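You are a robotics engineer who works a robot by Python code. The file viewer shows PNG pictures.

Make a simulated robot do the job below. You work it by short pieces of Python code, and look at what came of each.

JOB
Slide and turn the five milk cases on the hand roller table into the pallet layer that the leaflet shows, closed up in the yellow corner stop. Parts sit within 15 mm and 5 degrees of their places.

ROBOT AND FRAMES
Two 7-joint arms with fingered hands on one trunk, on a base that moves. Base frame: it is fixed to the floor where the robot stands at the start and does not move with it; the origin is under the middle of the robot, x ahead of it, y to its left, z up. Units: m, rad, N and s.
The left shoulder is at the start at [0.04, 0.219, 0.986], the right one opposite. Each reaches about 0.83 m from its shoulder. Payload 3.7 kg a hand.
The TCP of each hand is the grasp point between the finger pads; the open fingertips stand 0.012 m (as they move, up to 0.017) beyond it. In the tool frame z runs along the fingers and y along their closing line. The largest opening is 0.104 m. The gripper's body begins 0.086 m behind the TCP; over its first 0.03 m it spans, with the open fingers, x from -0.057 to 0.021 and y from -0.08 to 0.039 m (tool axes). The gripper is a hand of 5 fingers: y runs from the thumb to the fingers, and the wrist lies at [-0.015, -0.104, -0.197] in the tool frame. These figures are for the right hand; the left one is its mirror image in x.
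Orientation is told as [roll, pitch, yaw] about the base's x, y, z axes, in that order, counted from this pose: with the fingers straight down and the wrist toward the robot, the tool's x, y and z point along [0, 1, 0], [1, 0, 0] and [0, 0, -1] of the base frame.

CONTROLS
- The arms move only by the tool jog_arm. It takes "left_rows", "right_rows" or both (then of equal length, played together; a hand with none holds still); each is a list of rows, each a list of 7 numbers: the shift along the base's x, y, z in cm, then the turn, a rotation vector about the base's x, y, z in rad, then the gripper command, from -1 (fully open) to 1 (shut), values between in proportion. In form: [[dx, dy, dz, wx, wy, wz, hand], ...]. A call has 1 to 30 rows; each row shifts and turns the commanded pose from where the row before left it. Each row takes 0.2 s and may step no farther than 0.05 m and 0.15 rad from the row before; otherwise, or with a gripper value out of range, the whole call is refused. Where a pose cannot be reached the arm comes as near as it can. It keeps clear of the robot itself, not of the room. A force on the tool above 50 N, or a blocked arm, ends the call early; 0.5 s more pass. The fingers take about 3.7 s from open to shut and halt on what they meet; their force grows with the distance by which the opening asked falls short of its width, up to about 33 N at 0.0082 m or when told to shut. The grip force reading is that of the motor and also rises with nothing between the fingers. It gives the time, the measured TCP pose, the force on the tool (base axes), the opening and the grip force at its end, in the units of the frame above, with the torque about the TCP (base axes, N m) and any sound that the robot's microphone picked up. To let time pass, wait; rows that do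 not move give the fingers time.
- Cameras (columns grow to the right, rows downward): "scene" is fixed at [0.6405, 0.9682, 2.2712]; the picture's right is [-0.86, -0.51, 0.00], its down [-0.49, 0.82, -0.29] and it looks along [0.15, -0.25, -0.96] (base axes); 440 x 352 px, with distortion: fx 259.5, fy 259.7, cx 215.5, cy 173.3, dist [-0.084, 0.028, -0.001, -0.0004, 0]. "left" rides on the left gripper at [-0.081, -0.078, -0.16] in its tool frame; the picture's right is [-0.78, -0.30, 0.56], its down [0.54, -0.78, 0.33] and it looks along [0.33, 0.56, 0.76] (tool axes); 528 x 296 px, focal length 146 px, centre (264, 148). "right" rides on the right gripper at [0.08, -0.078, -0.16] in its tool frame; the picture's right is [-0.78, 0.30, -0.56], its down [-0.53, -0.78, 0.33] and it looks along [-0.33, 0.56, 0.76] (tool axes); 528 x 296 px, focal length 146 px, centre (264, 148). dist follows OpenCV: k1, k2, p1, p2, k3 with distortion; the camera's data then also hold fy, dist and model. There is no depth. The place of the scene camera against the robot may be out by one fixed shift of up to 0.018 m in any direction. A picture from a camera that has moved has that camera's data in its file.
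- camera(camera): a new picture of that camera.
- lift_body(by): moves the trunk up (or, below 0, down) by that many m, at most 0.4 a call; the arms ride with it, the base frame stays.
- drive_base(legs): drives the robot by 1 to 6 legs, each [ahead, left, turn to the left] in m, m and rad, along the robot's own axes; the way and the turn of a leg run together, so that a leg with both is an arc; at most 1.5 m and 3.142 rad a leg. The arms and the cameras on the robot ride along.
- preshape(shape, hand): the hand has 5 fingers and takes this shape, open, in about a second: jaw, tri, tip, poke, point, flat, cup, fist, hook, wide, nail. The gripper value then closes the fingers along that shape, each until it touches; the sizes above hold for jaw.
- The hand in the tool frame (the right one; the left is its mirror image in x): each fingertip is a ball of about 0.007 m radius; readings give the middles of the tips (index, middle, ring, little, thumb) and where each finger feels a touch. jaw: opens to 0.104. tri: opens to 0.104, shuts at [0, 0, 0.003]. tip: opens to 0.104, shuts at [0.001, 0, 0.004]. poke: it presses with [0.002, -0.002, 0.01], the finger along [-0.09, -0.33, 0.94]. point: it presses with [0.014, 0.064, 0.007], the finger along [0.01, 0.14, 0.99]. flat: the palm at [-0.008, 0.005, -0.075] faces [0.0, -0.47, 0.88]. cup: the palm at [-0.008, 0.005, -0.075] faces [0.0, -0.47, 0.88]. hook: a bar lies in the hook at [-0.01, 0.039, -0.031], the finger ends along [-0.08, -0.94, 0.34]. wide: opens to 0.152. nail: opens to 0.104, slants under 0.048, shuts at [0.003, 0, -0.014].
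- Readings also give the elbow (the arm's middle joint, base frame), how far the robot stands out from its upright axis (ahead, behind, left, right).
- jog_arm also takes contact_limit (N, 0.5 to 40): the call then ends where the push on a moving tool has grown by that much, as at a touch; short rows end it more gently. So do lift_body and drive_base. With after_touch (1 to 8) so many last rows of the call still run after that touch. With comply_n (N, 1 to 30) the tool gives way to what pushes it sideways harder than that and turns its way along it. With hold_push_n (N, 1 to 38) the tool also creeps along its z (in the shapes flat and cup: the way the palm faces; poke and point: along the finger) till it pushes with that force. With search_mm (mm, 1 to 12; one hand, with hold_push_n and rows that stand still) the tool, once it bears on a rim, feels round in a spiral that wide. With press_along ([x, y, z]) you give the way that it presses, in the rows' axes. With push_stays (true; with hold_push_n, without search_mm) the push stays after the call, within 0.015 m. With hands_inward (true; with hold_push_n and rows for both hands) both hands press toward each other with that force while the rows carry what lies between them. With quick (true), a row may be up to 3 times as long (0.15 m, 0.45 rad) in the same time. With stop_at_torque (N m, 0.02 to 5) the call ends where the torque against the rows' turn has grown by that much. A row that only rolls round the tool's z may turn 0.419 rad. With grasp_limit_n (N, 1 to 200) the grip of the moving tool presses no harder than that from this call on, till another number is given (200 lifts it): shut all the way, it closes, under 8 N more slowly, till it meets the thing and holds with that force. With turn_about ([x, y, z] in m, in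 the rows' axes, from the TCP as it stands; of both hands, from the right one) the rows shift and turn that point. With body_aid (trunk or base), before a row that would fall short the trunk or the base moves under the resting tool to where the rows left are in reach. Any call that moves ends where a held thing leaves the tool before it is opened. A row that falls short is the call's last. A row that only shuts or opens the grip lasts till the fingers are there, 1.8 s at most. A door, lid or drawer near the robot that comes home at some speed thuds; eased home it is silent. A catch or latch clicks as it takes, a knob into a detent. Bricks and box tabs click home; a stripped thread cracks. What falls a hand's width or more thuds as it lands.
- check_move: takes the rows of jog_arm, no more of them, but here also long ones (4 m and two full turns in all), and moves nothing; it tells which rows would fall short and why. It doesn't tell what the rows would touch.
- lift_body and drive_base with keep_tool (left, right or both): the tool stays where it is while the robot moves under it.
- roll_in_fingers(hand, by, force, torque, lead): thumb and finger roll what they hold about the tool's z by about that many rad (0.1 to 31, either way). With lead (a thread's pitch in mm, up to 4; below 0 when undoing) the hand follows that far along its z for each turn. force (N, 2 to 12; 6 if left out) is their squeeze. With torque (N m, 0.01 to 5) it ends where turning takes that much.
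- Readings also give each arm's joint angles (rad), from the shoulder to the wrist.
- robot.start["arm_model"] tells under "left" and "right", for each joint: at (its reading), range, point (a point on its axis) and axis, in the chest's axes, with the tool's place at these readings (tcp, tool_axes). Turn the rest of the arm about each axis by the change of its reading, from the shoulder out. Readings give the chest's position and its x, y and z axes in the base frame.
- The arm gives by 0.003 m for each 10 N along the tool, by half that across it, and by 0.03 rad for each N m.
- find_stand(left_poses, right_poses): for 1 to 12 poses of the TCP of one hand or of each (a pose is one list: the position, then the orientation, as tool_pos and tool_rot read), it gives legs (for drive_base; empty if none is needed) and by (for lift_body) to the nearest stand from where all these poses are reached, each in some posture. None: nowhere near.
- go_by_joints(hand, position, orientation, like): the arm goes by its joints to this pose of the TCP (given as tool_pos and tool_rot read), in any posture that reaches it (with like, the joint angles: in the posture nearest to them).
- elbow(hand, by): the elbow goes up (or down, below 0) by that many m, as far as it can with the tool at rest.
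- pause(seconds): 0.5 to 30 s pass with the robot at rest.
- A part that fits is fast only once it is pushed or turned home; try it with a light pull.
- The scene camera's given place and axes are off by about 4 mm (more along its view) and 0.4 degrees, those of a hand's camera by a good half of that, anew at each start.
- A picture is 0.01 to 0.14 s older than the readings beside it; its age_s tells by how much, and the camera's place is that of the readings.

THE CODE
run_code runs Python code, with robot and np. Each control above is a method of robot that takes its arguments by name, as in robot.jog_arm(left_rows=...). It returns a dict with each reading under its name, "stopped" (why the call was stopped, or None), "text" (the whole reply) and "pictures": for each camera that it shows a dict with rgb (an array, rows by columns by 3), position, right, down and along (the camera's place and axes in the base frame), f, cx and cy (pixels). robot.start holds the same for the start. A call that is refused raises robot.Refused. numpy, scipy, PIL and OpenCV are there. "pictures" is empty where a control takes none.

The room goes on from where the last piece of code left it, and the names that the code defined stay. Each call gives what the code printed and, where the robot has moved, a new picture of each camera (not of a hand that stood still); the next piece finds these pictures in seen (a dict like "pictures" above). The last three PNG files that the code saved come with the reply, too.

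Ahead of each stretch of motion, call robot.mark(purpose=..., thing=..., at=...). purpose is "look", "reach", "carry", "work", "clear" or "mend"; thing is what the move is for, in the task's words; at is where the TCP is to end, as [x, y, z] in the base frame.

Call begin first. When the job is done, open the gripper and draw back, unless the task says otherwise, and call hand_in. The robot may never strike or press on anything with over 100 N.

Request:
begin()

```text
The code runs in /workdir/runs/start0.
time_s: 0.0
left_tool_pos: [0.2113, 0.5459, 1.0772]
left_tool_rot: [-0.003, -0.003, 0.001]
left_force: [-0.4, -0.6, 0.0]
left_ft_torque: [0.0, 0.04, -0.02]
left_finger_gap: 0.1038
left_gripper_force: 0.0
left_shape: jaw
left_fingertips: [[-0.0071, 0.0576, 0.0036], [0.0111, 0.059, 0.0035], [0.0277, 0.06, 0.0005], [0.0427, 0.057, -0.0191], [-0.0003, -0.0593, 0.0025]]
left_joint angles: [1.049, 2.199, -0.426, 1.611, 2.143, -1.597, -0.211]
left_elbow: [-0.1073, 0.48, 1.09]
right_tool_pos: [0.4184, -0.0665, 1.0652]
right_tool_rot: [-0.001, -0.001, 0.0]
right_force: [1.1, -0.2, 1.1]
right_ft_torque: [-0.03, -0.02, -0.02]
right_finger_gap: 0.1038
right_gripper_force: 0.0
right_shape: jaw
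right_fingertips: [[0.0064, 0.0578, 0.0033], [-0.0111, 0.0598, 0.0039], [-0.0282, 0.0586, -0.0002], [-0.0432, 0.0581, -0.0188], [-0.0007, -0.0593, 0.0018]]
right_joint angles: [2.271, 0.511, -1.459, 1.791, -1.494, 1.695, -1.854]
right_elbow: [0.2583, -0.3568, 1.1723]
trunk travel left (down, up): [-0.222, 0.249]
robot x, y, heading: [-0.0023, 0.0031, 0.001]
stands out: [0.495, 0.43, 0.608, 0.418]
chest position: [-0.0007, 0.001, 0.9858]
chest axes: [[1.0, 0.0, 0.0006], [0.0, 1.0, -0.0016], [-0.0006, 0.0016, 1.0]]
at 0 s; pictures: scene, right, left
```

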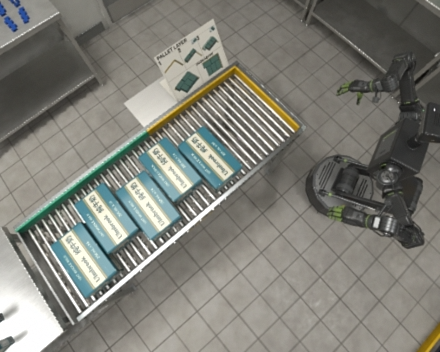

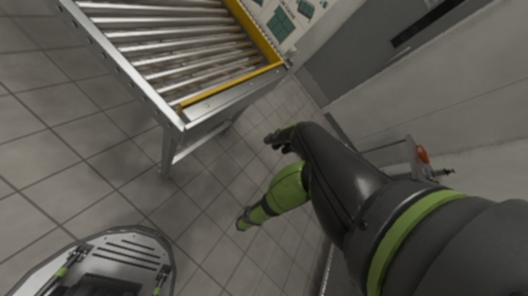

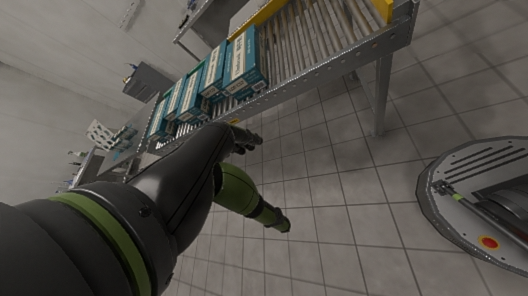

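```python
import cv2, PIL.Image as I
print(robot.start.keys())
P=robot.start['pictures']
for k,v in P.items():
    print(k,{a:b for a,b in v.items() if a!='rgb'})
s=P['scene']['rgb']
I.fromarray(s).resize((1760,1408),I.LANCZOS).save('s.png')
I.fromarray(s[10:110,140:250]).resize((1320,1200),I.LANCZOS).save('leaf.png')
I.fromarray(P['right']['rgb']).resize((1584,888),I.LANCZOS).save('r.png')
print(robot.start['arm_model'])
```

```text
dict_keys(['stopped', 'text', 'time_s', 'left_tool_pos', 'left_tool_rot', 'left_force', 'left_ft_torque', 'left_finger_gap', 'left_gripper_force', 'left_shape', 'left_fingertips', 'left_joint angles', 'left_elbow', 'right_tool_pos', 'right_tool_rot', 'right_force', 'right_ft_torque', 'right_finger_gap', 'right_gripper_force', 'right_shape', 'right_fingertips', 'right_joint angles', 'right_elbow', 'trunk travel left (down, up)', 'robot x, y, heading', 'stands out', 'chest position', 'chest axes', 'pictures', 'arm_model'])
scene {'position': array([0.6405, 0.9682, 2.2712]), 'right': array([-0.8611, -0.5085,  0.    ]), 'down': array([-0.4864,  0.8237, -0.2913]), 'along': array([ 0.1481, -0.2508, -0.9566]), 'f': 259.5, 'cx': 215.5, 'cy': 173.3, 'fy': 259.7, 'dist': array([-0.084 ,  0.028 , -0.001 , -0.0004,  0.    ]), 'model': 'radial', 'age_s': 0.071}
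right {'position': array([0.34  , 0.0139, 1.2252]), 'right': array([ 0.2941, -0.7774,  0.556 ]), 'down': array([-0.7765, -0.5336, -0.3353]), 'along': array([ 0.5574, -0.3331, -0.7605]), 'f': 146.0, 'cx': 264.0, 'cy': 148.0, 'age_s': 0.042}
left {'position': array([0.1337, 0.4651, 1.2374]), 'right': array([-0.295 , -0.7775, -0.5554]), 'down': array([-0.7768,  0.5336, -0.3344]), 'along': array([ 0.5565,  0.3328, -0.7614]), 'f': 146.0, 'cx': 264.0, 'cy': 148.0, 'age_s': 0.039}
{'left': {'at': [1.04824, 2.19894, -0.42621, 1.61024, 2.14326, -1.5975, -0.21206], 'range': [[-1.15192, 2.96706], [-0.40143, 2.56563], [-2.56563, 2.56563], [0.03491, 2.51327], [-2.86234, 2.86234], [-2.00713, 2.00713], [-3.00197, 3.00197]], 'point': [[0.0406, 0.149, 0.0008], [0.0406, 0.2175, 0.0009], [-0.0078, 0.2945, 0.029], [-0.1059, 0.4789, 0.1069], [-0.0439, 0.5149, 0.1704], [0.1082, 0.5567, 0.2918], [0.1413, 0.5568, 0.2479]], 'axis': [[0.0, -1.0, -0.0016], [0.4997, -0.0014, 0.8662], [0.509, -0.8087, -0.2949], [0.4316, 0.5362, -0.7254], [-0.7642, -0.2099, -0.6098], [0.1691, -0.9777, 0.1246], [-0.6018, -0.0023, 0.7987]], 'slides': [False, False, False, False, False, False, False], 'tcp': [0.2127, 0.5422, 0.0946], 'tool_axes': [[-0.001, 1.0, 0.0021], [1.0, 0.001, 0.0], [0.0, 0.0021, -1.0]]}, 'right': {'at': [2.27067, 0.51156, -1.4584, 1.79053, -1.49453, 1.69402, -1.85371], 'range': [[-1.15192, 2.96706], [-0.40143, 2.56563], [-2.56563, 2.56563], [0.03491, 2.51327], [-2.86234, 2.86234], [-2.00713, 2.00713], [-3.00197, 3.00197]], 'point': [[0.0406, -0.1522, 0.0003], [0.0406, -0.2208, 0.0002], [0.1041, -0.2674, 0.0535], [0.2583, -0.359, 0.186], [0.2865, -0.2756, 0.2238], [0.3158, -0.0861, 0.2773], [0.3489, -0.0859, 0.2334]], 'axis': [[0.0, -1.0, -0.0016], [0.6436, 0.0013, -0.7653], [0.6674, -0.4905, 0.5604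], [-0.6816, -0.099, 0.725], [0.1475, 0.9519, 0.2686], [-0.7666, 0.2816, -0.5771], [0.6022, 0.003, -0.7984]], 'slides': [False, False, False, False, False, False, False], 'tcp': [0.4204, -0.0704, 0.0802], 'tool_axes': [[0.0002, 1.0, 0.0039], [1.0, -0.0002, 0.0004], [0.0004, 0.0039, -1.0]]}}
at 0 s; pictures: s.png, leaf.png, r.png
```

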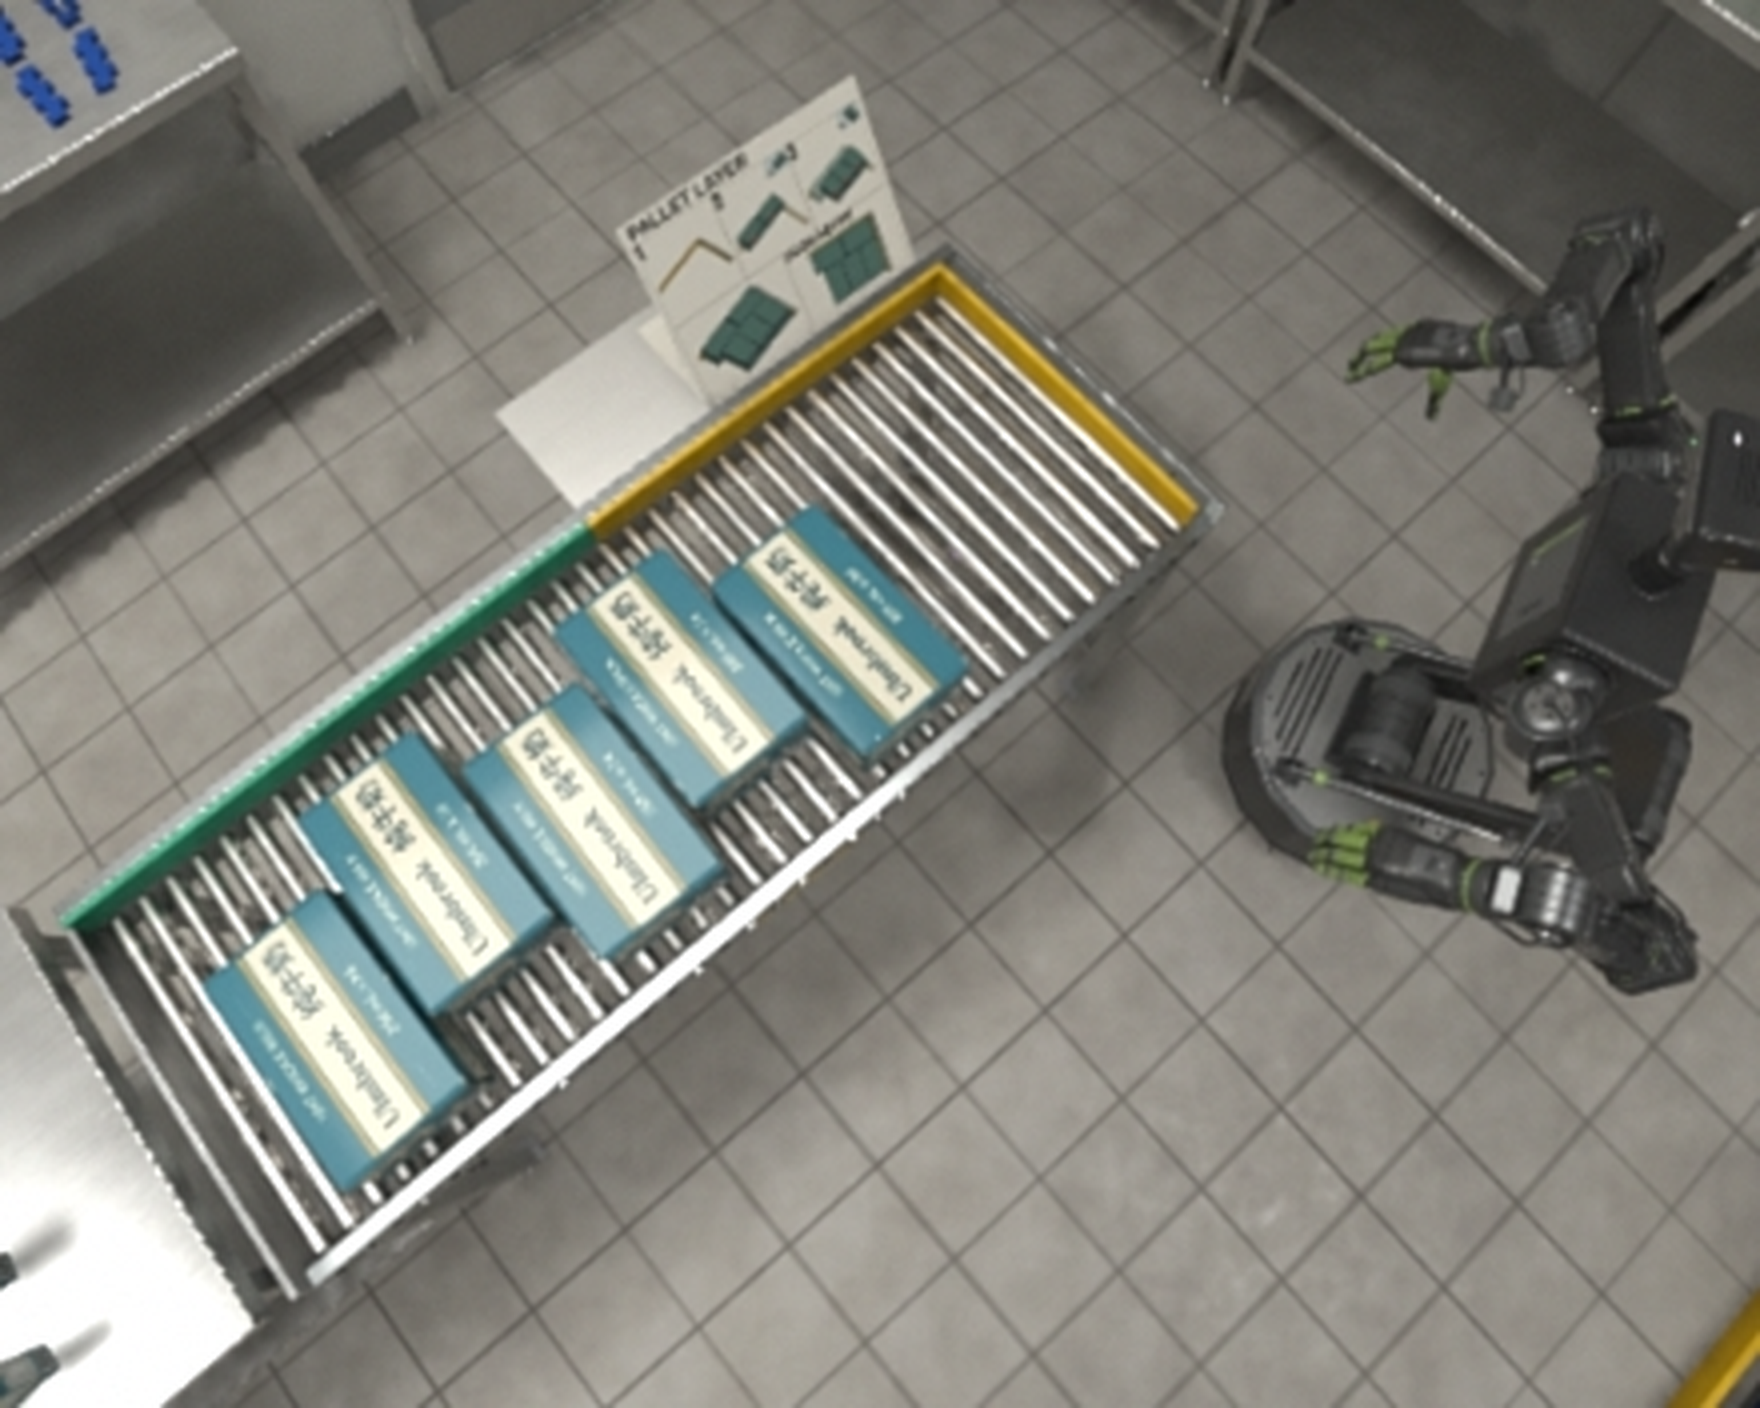

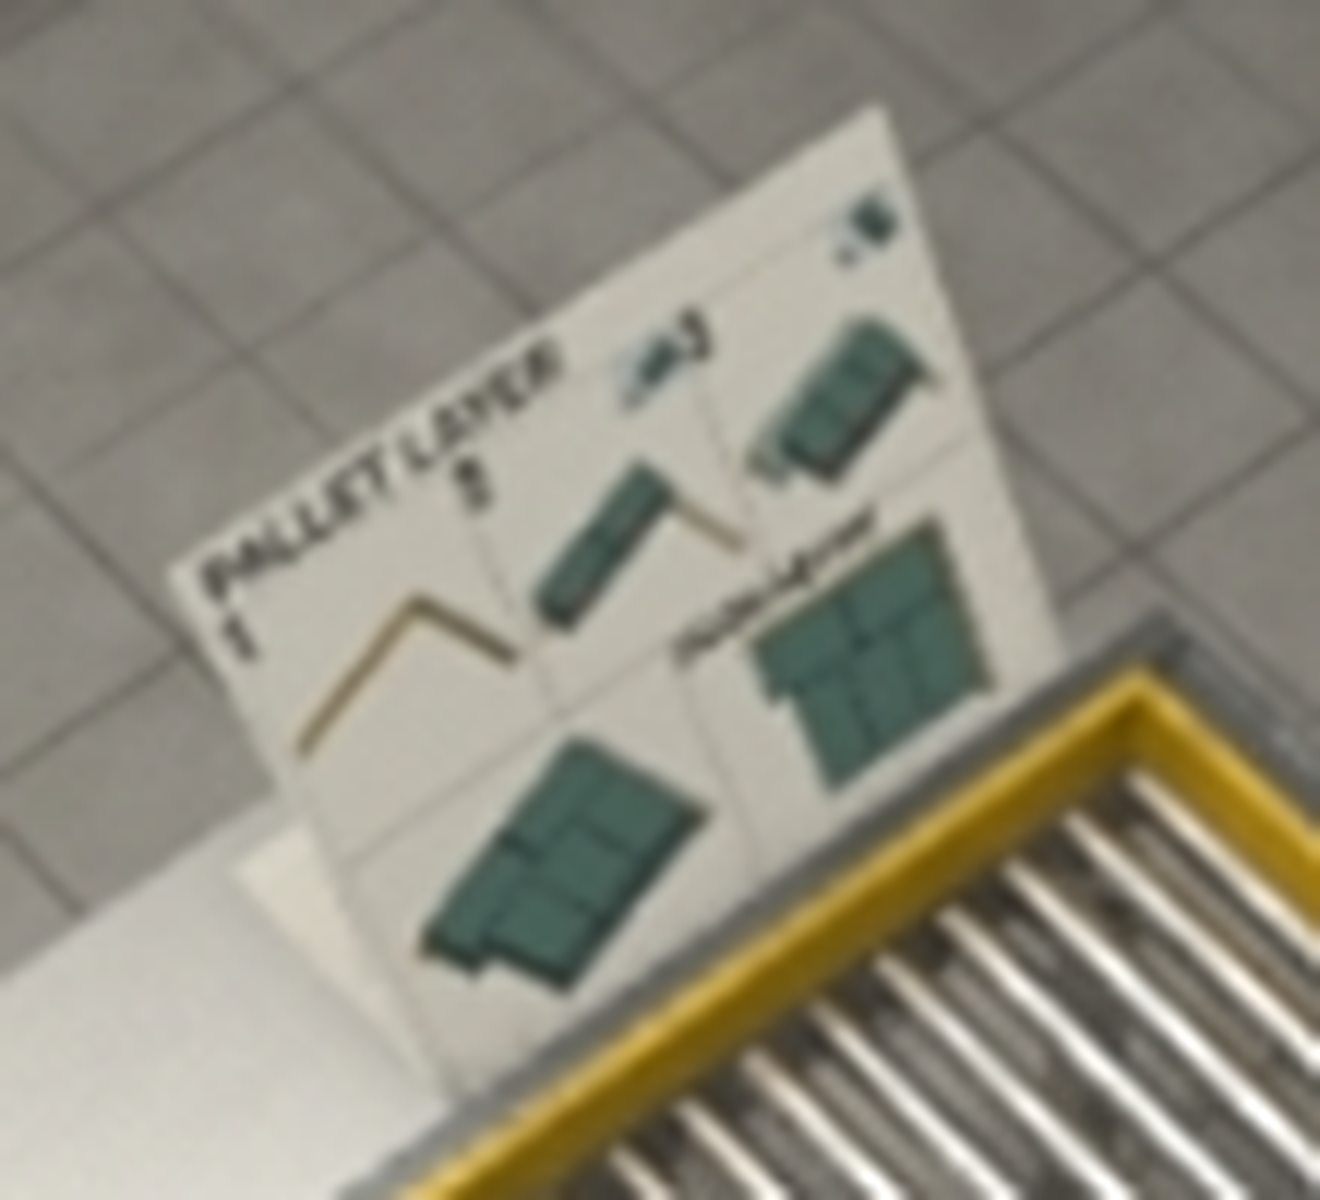

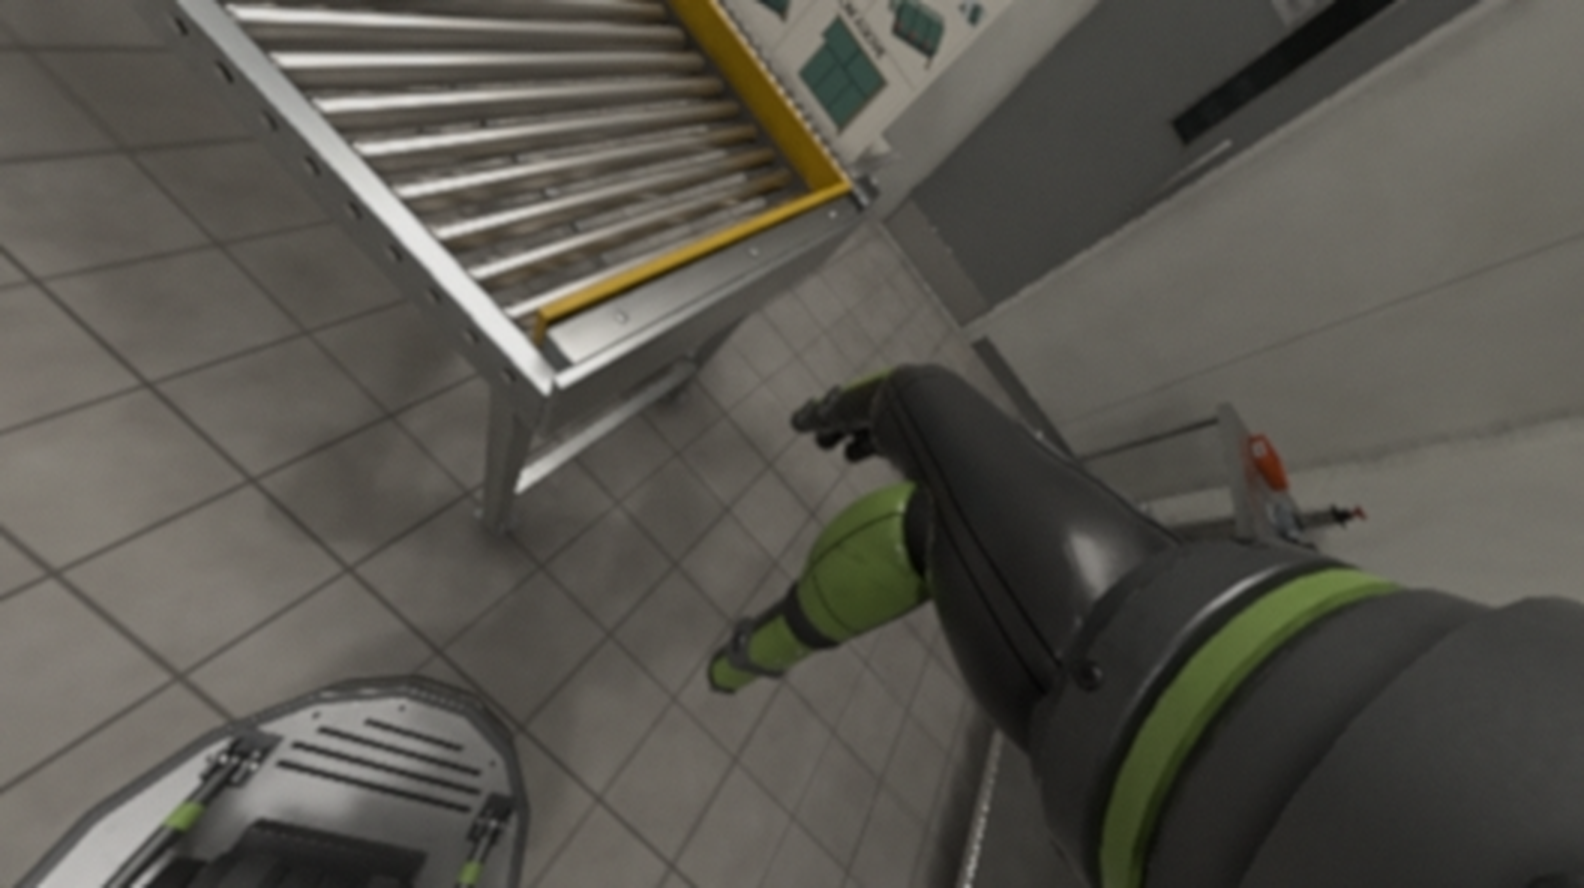

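```python
def ray(c,u,v):
    if 'dist' in c and c.get('dist') is not None:
        K=np.array([[c['f'],0,c['cx']],[0,c.get('fy',c['f']),c['cy']],[0,0,1]])
        x,y=cv2.undistortPoints(np.array([[[u,v]]],float),K,np.array(c['dist']))[0,0]
    else:
        x,y=(u-c['cx'])/c['f'],(v-c['cy'])/c['f']
    d=x*np.array(c['right'])+y*np.array(c['down'])+np.array(c['along'])
    return np.array(c['position']),d/np.linalg.norm(d)
def onz(c,u,v,z):
    o,d=ray(c,u,v); return o+d*(z-o[2])/d[2]
def proj(c,X):
    X=np.asarray(X,float); D=X-np.array(c['position'])
    z=D@np.array(c['along']); x=D@np.array(c['right'])/z; y=D@np.array(c['down'])/z
    if 'dist' in c and c.get('dist') is not None:
        k1,k2,p1,p2,k3=c['dist']; r2=x*x+y*y; k=1+k1*r2+k2*r2*r2+k3*r2**3
        x,y=x*k+2*p1*x*y+p2*(r2+2*x*x), y*k+p1*(r2+2*y*y)+2*p2*x*y
    return np.stack([c['cx']+c['f']*x,c['cy']+c.get('fy',c['f'])*y],-1)
def tri(*obs):
    A=np.zeros((3,3));b=np.zeros(3);R=[]
    for c,u,v in obs:
        o,d=ray(c,u,v);M=np.eye(3)-np.outer(d,d);A+=M;b+=M@o;R.append((o,M))
    X=np.linalg.solve(A,b)
    return X,[round(float(np.linalg.norm(M@(X-o))),4) for o,M in R]
def crop(c,u0,v0,u1,v1,k,name,grid=10):
    im=cv2.resize(c['rgb'][v0:v1,u0:u1],None,fx=k,fy=k,interpolation=cv2.INTER_CUBIC).copy()
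    if grid:
      for u in range((u0//grid+1)*grid,u1,grid):
        x=int((u-u0+.5)*k); cv2.line(im,(x,0),(x,10),(255,0,0),1); cv2.putText(im,str(u),(x-12,22),0,.4,(255,0,0),1)
        for v in range((v0//grid+1)*grid,v1,grid):
            cv2.circle(im,(x,int((v-v0+.5)*k)),1,(255,0,0),-1)
      for v in range((v0//grid+1)*grid,v1,grid):
        y=int((v-v0+.5)*k); cv2.putText(im,str(v),(0,y+4),0,.4,(255,0,0),1)
    I.fromarray(im).save(name)
S,R_,L_=P['scene'],P['right'],P['left']
print(tri((S,940/4-.5,264/4-.5),(R_,850/3-.5,185/3-.5)))
print(tri((S,1199/4-.5,508/4-.5),(R_,541/3-.5,317/3-.5)))
print(tri((S,1222/4-.5,513/4-.5),(R_,548/3-.5,394/3-.5)))
crop(L_,130,0,430,160,6,'l.png')
crop(S,130,55,315,200,9,'s1.png')
crop(R_,140,0,310,140,9,'r1.png')
```

```text
(array([ 1.11878737, -0.08048789,  0.87386376]), [0.0124, 0.0124])
(array([0.56483039, 0.10413303, 0.88153208]), [0.0099, 0.0099])
(array([0.52799043, 0.06979181, 0.84433864]), [0.0103, 0.0103])
at 0 s; pictures: l.png, s1.png, r1.png
```

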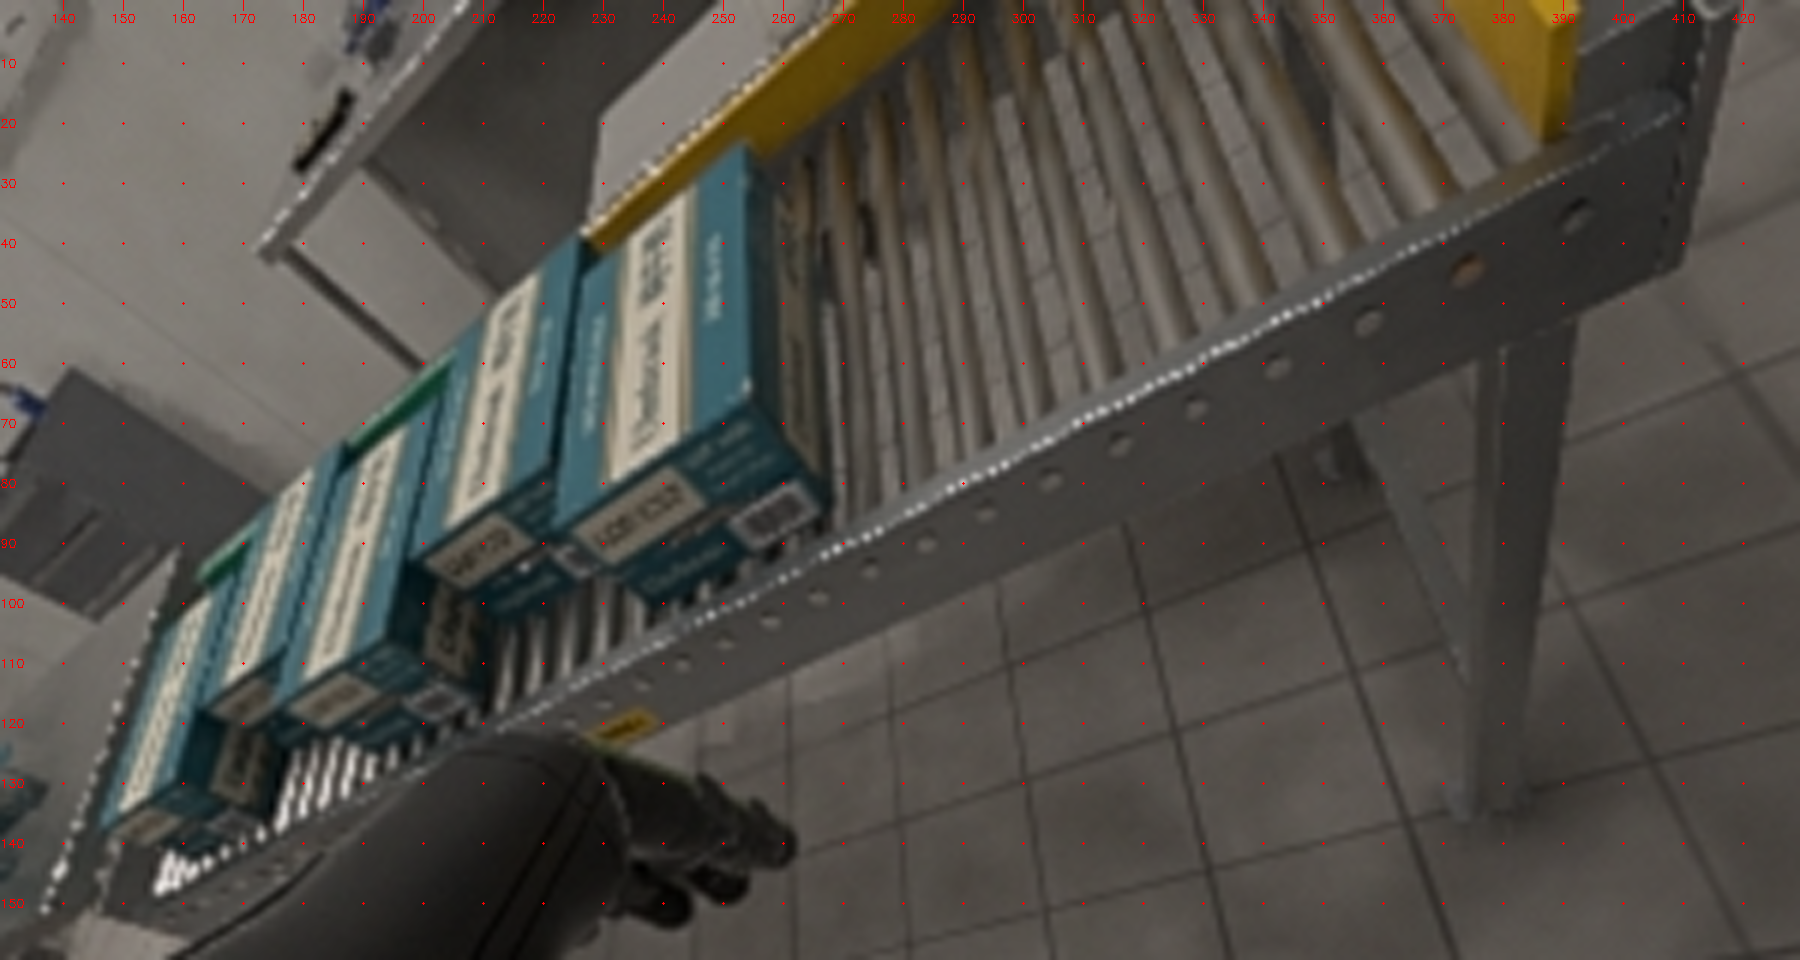

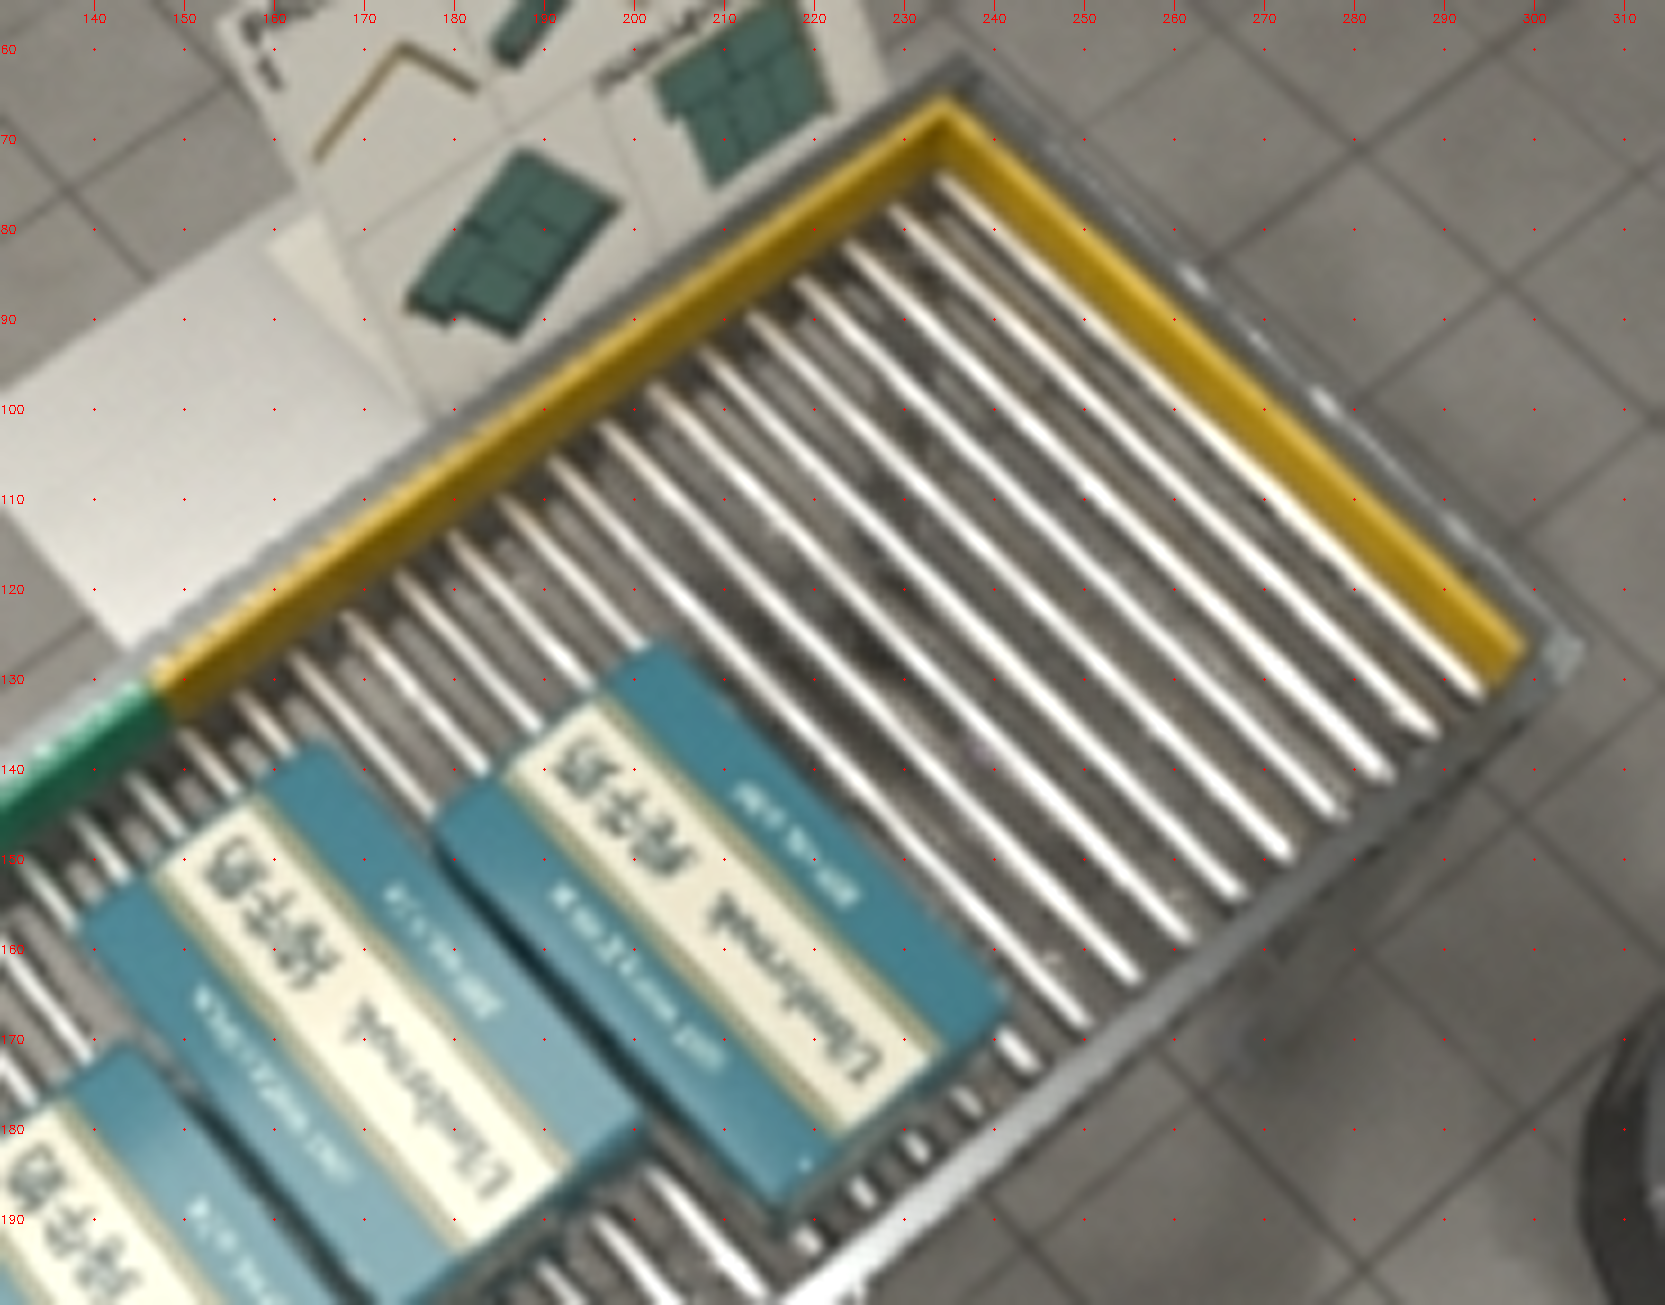

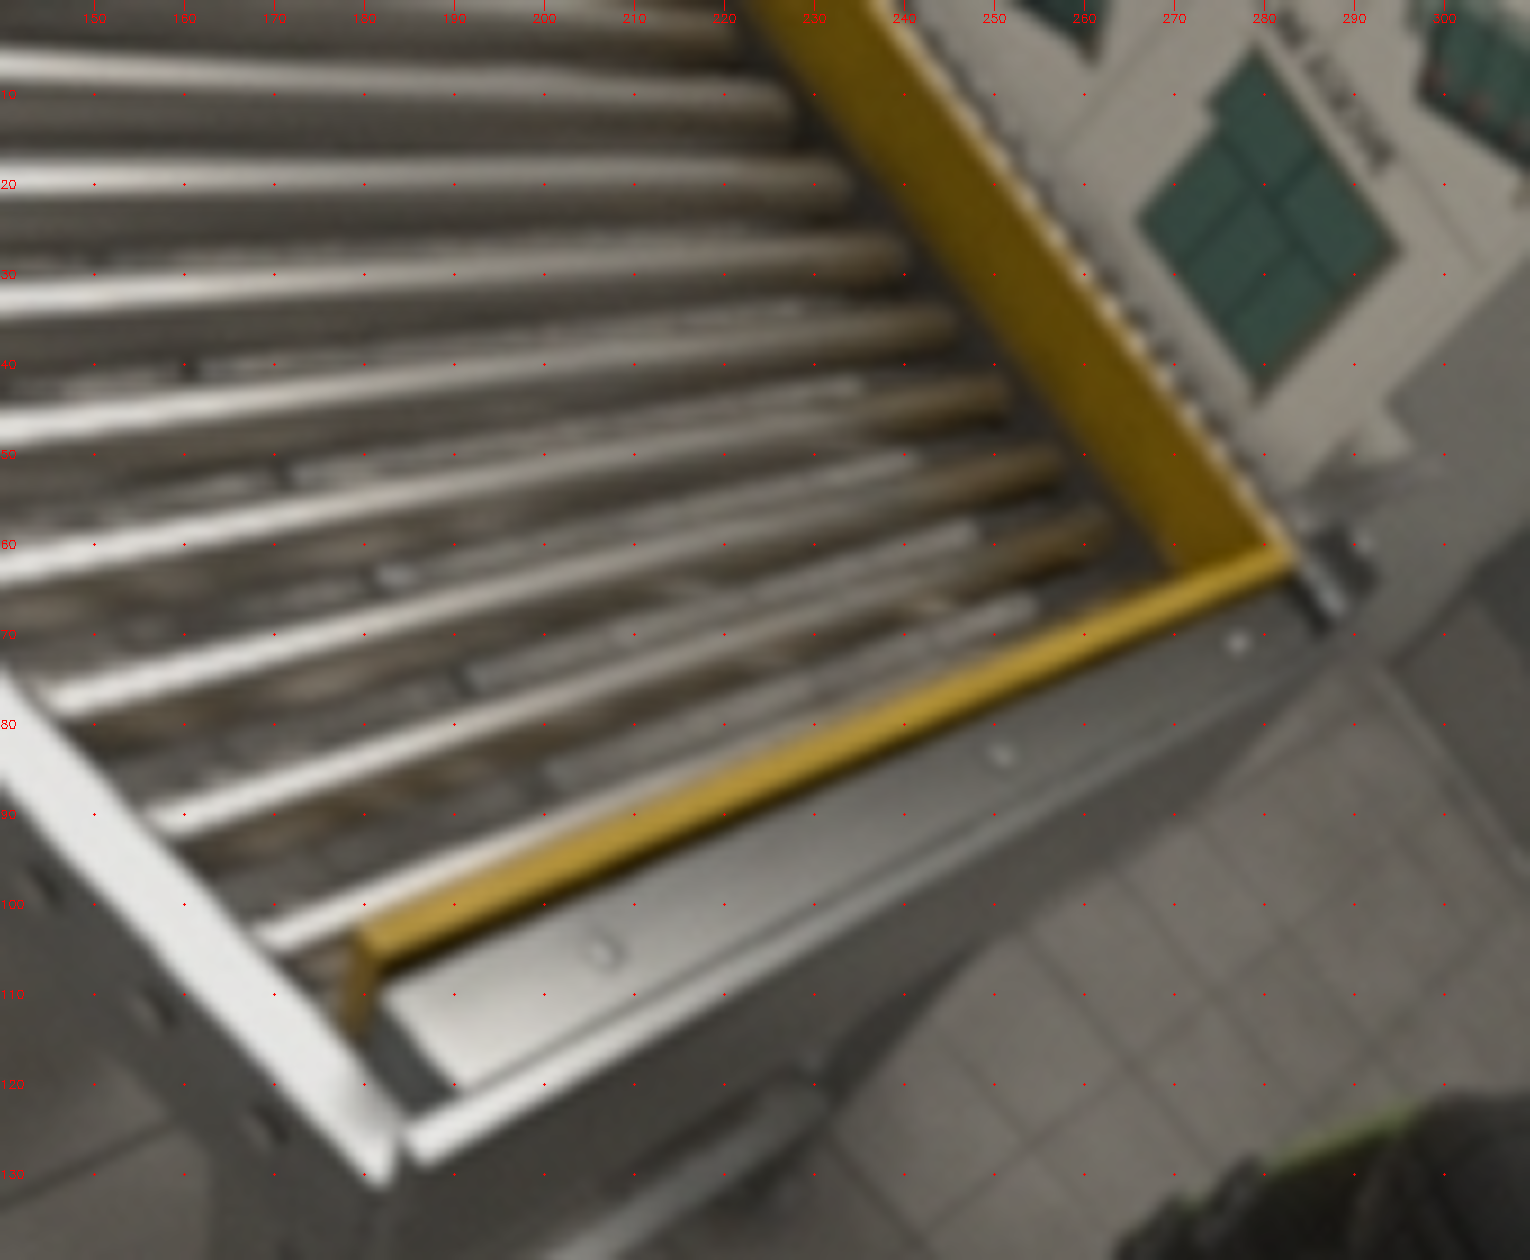

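```python
print('LR', tri((L_,387.7,4.5),(R_,179.3,103)), tri((L_,393,3),(R_,181.5,107)))
print('LS', tri((L_,387.7,4.5),(S,297.8,127.5)))
for a,b in [((254.5,65.5),(242.5,166)),((221.5,87.5),(216,188.5)),((253.5,23),(203,125)),((197.5,92),(173,201))]:
    print(tri((L_,*a),(S,*b)))
def rect(c,z,x0,x1,y0,y1,res=0.0015,T=None):
    xs=np.arange(x1,x0,-res); ys=np.arange(y1,y0,-res)
    X,Y=np.meshgrid(xs,ys,indexing='ij')
    W=np.stack([X,Y,np.full_like(X,z)],-1)
    if T is not None: W=T(W)
    uv=proj(c,W).astype(np.float32)
    ok=((W-c['position'])@c['along'])>0.01
    uv[~ok]=-100
    im=cv2.remap(c['rgb'],uv[...,0],uv[...,1],cv2.INTER_CUBIC)
    for x in np.arange(np.ceil(x0*10)/10,x1,.1):
        r=int(round((x1-x)/res)); cv2.putText(im,'%.1f'%x,(0,r+4),0,.45,(255,0,0),1)
        for y in np.arange(np.ceil(y0*10)/10,y1,.1):
            cv2.circle(im,(int(round((y1-y)/res)),r),2,(255,0,0),-1)
    for y in np.arange(np.ceil(y0*10)/10,y1,.1):
        cv2.putText(im,'%.1f'%y,(int((y1-y)/res)-12,12),0,.45,(255,0,0),1)
    return im
I.fromarray(rect(S,0.88,0.2,2.0,-0.4,2.3)).save('top.png')
I.fromarray(rect(S,0.0,-1.2,2.6,-1.5,3.0,0.003)).save('floor.png')
I.fromarray(L_['rgb']).resize((1584,888),I.LANCZOS).save('l.png')
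```

```text
LR (array([0.56969477, 0.11748089, 0.86789508]), [0.0012, 0.0012]) (array([0.56403504, 0.10805443, 0.86572685]), [0.0006, 0.0006])
LS (array([0.57792067, 0.10496996, 0.86482091]), [0.0071, 0.0071])
(array([0.74159182, 0.50839894, 0.91896188]), [0.0062, 0.0062])
(array([0.80105547, 0.69217114, 0.92115394]), [0.0067, 0.0067])
(array([1.05950131, 0.40694946, 0.91687618]), [0.0082, 0.0082])
(array([0.9627364 , 0.86421894, 0.92045024]), [0.0048, 0.0048])
at 0 s; pictures: top.png, floor.png, l.png
```

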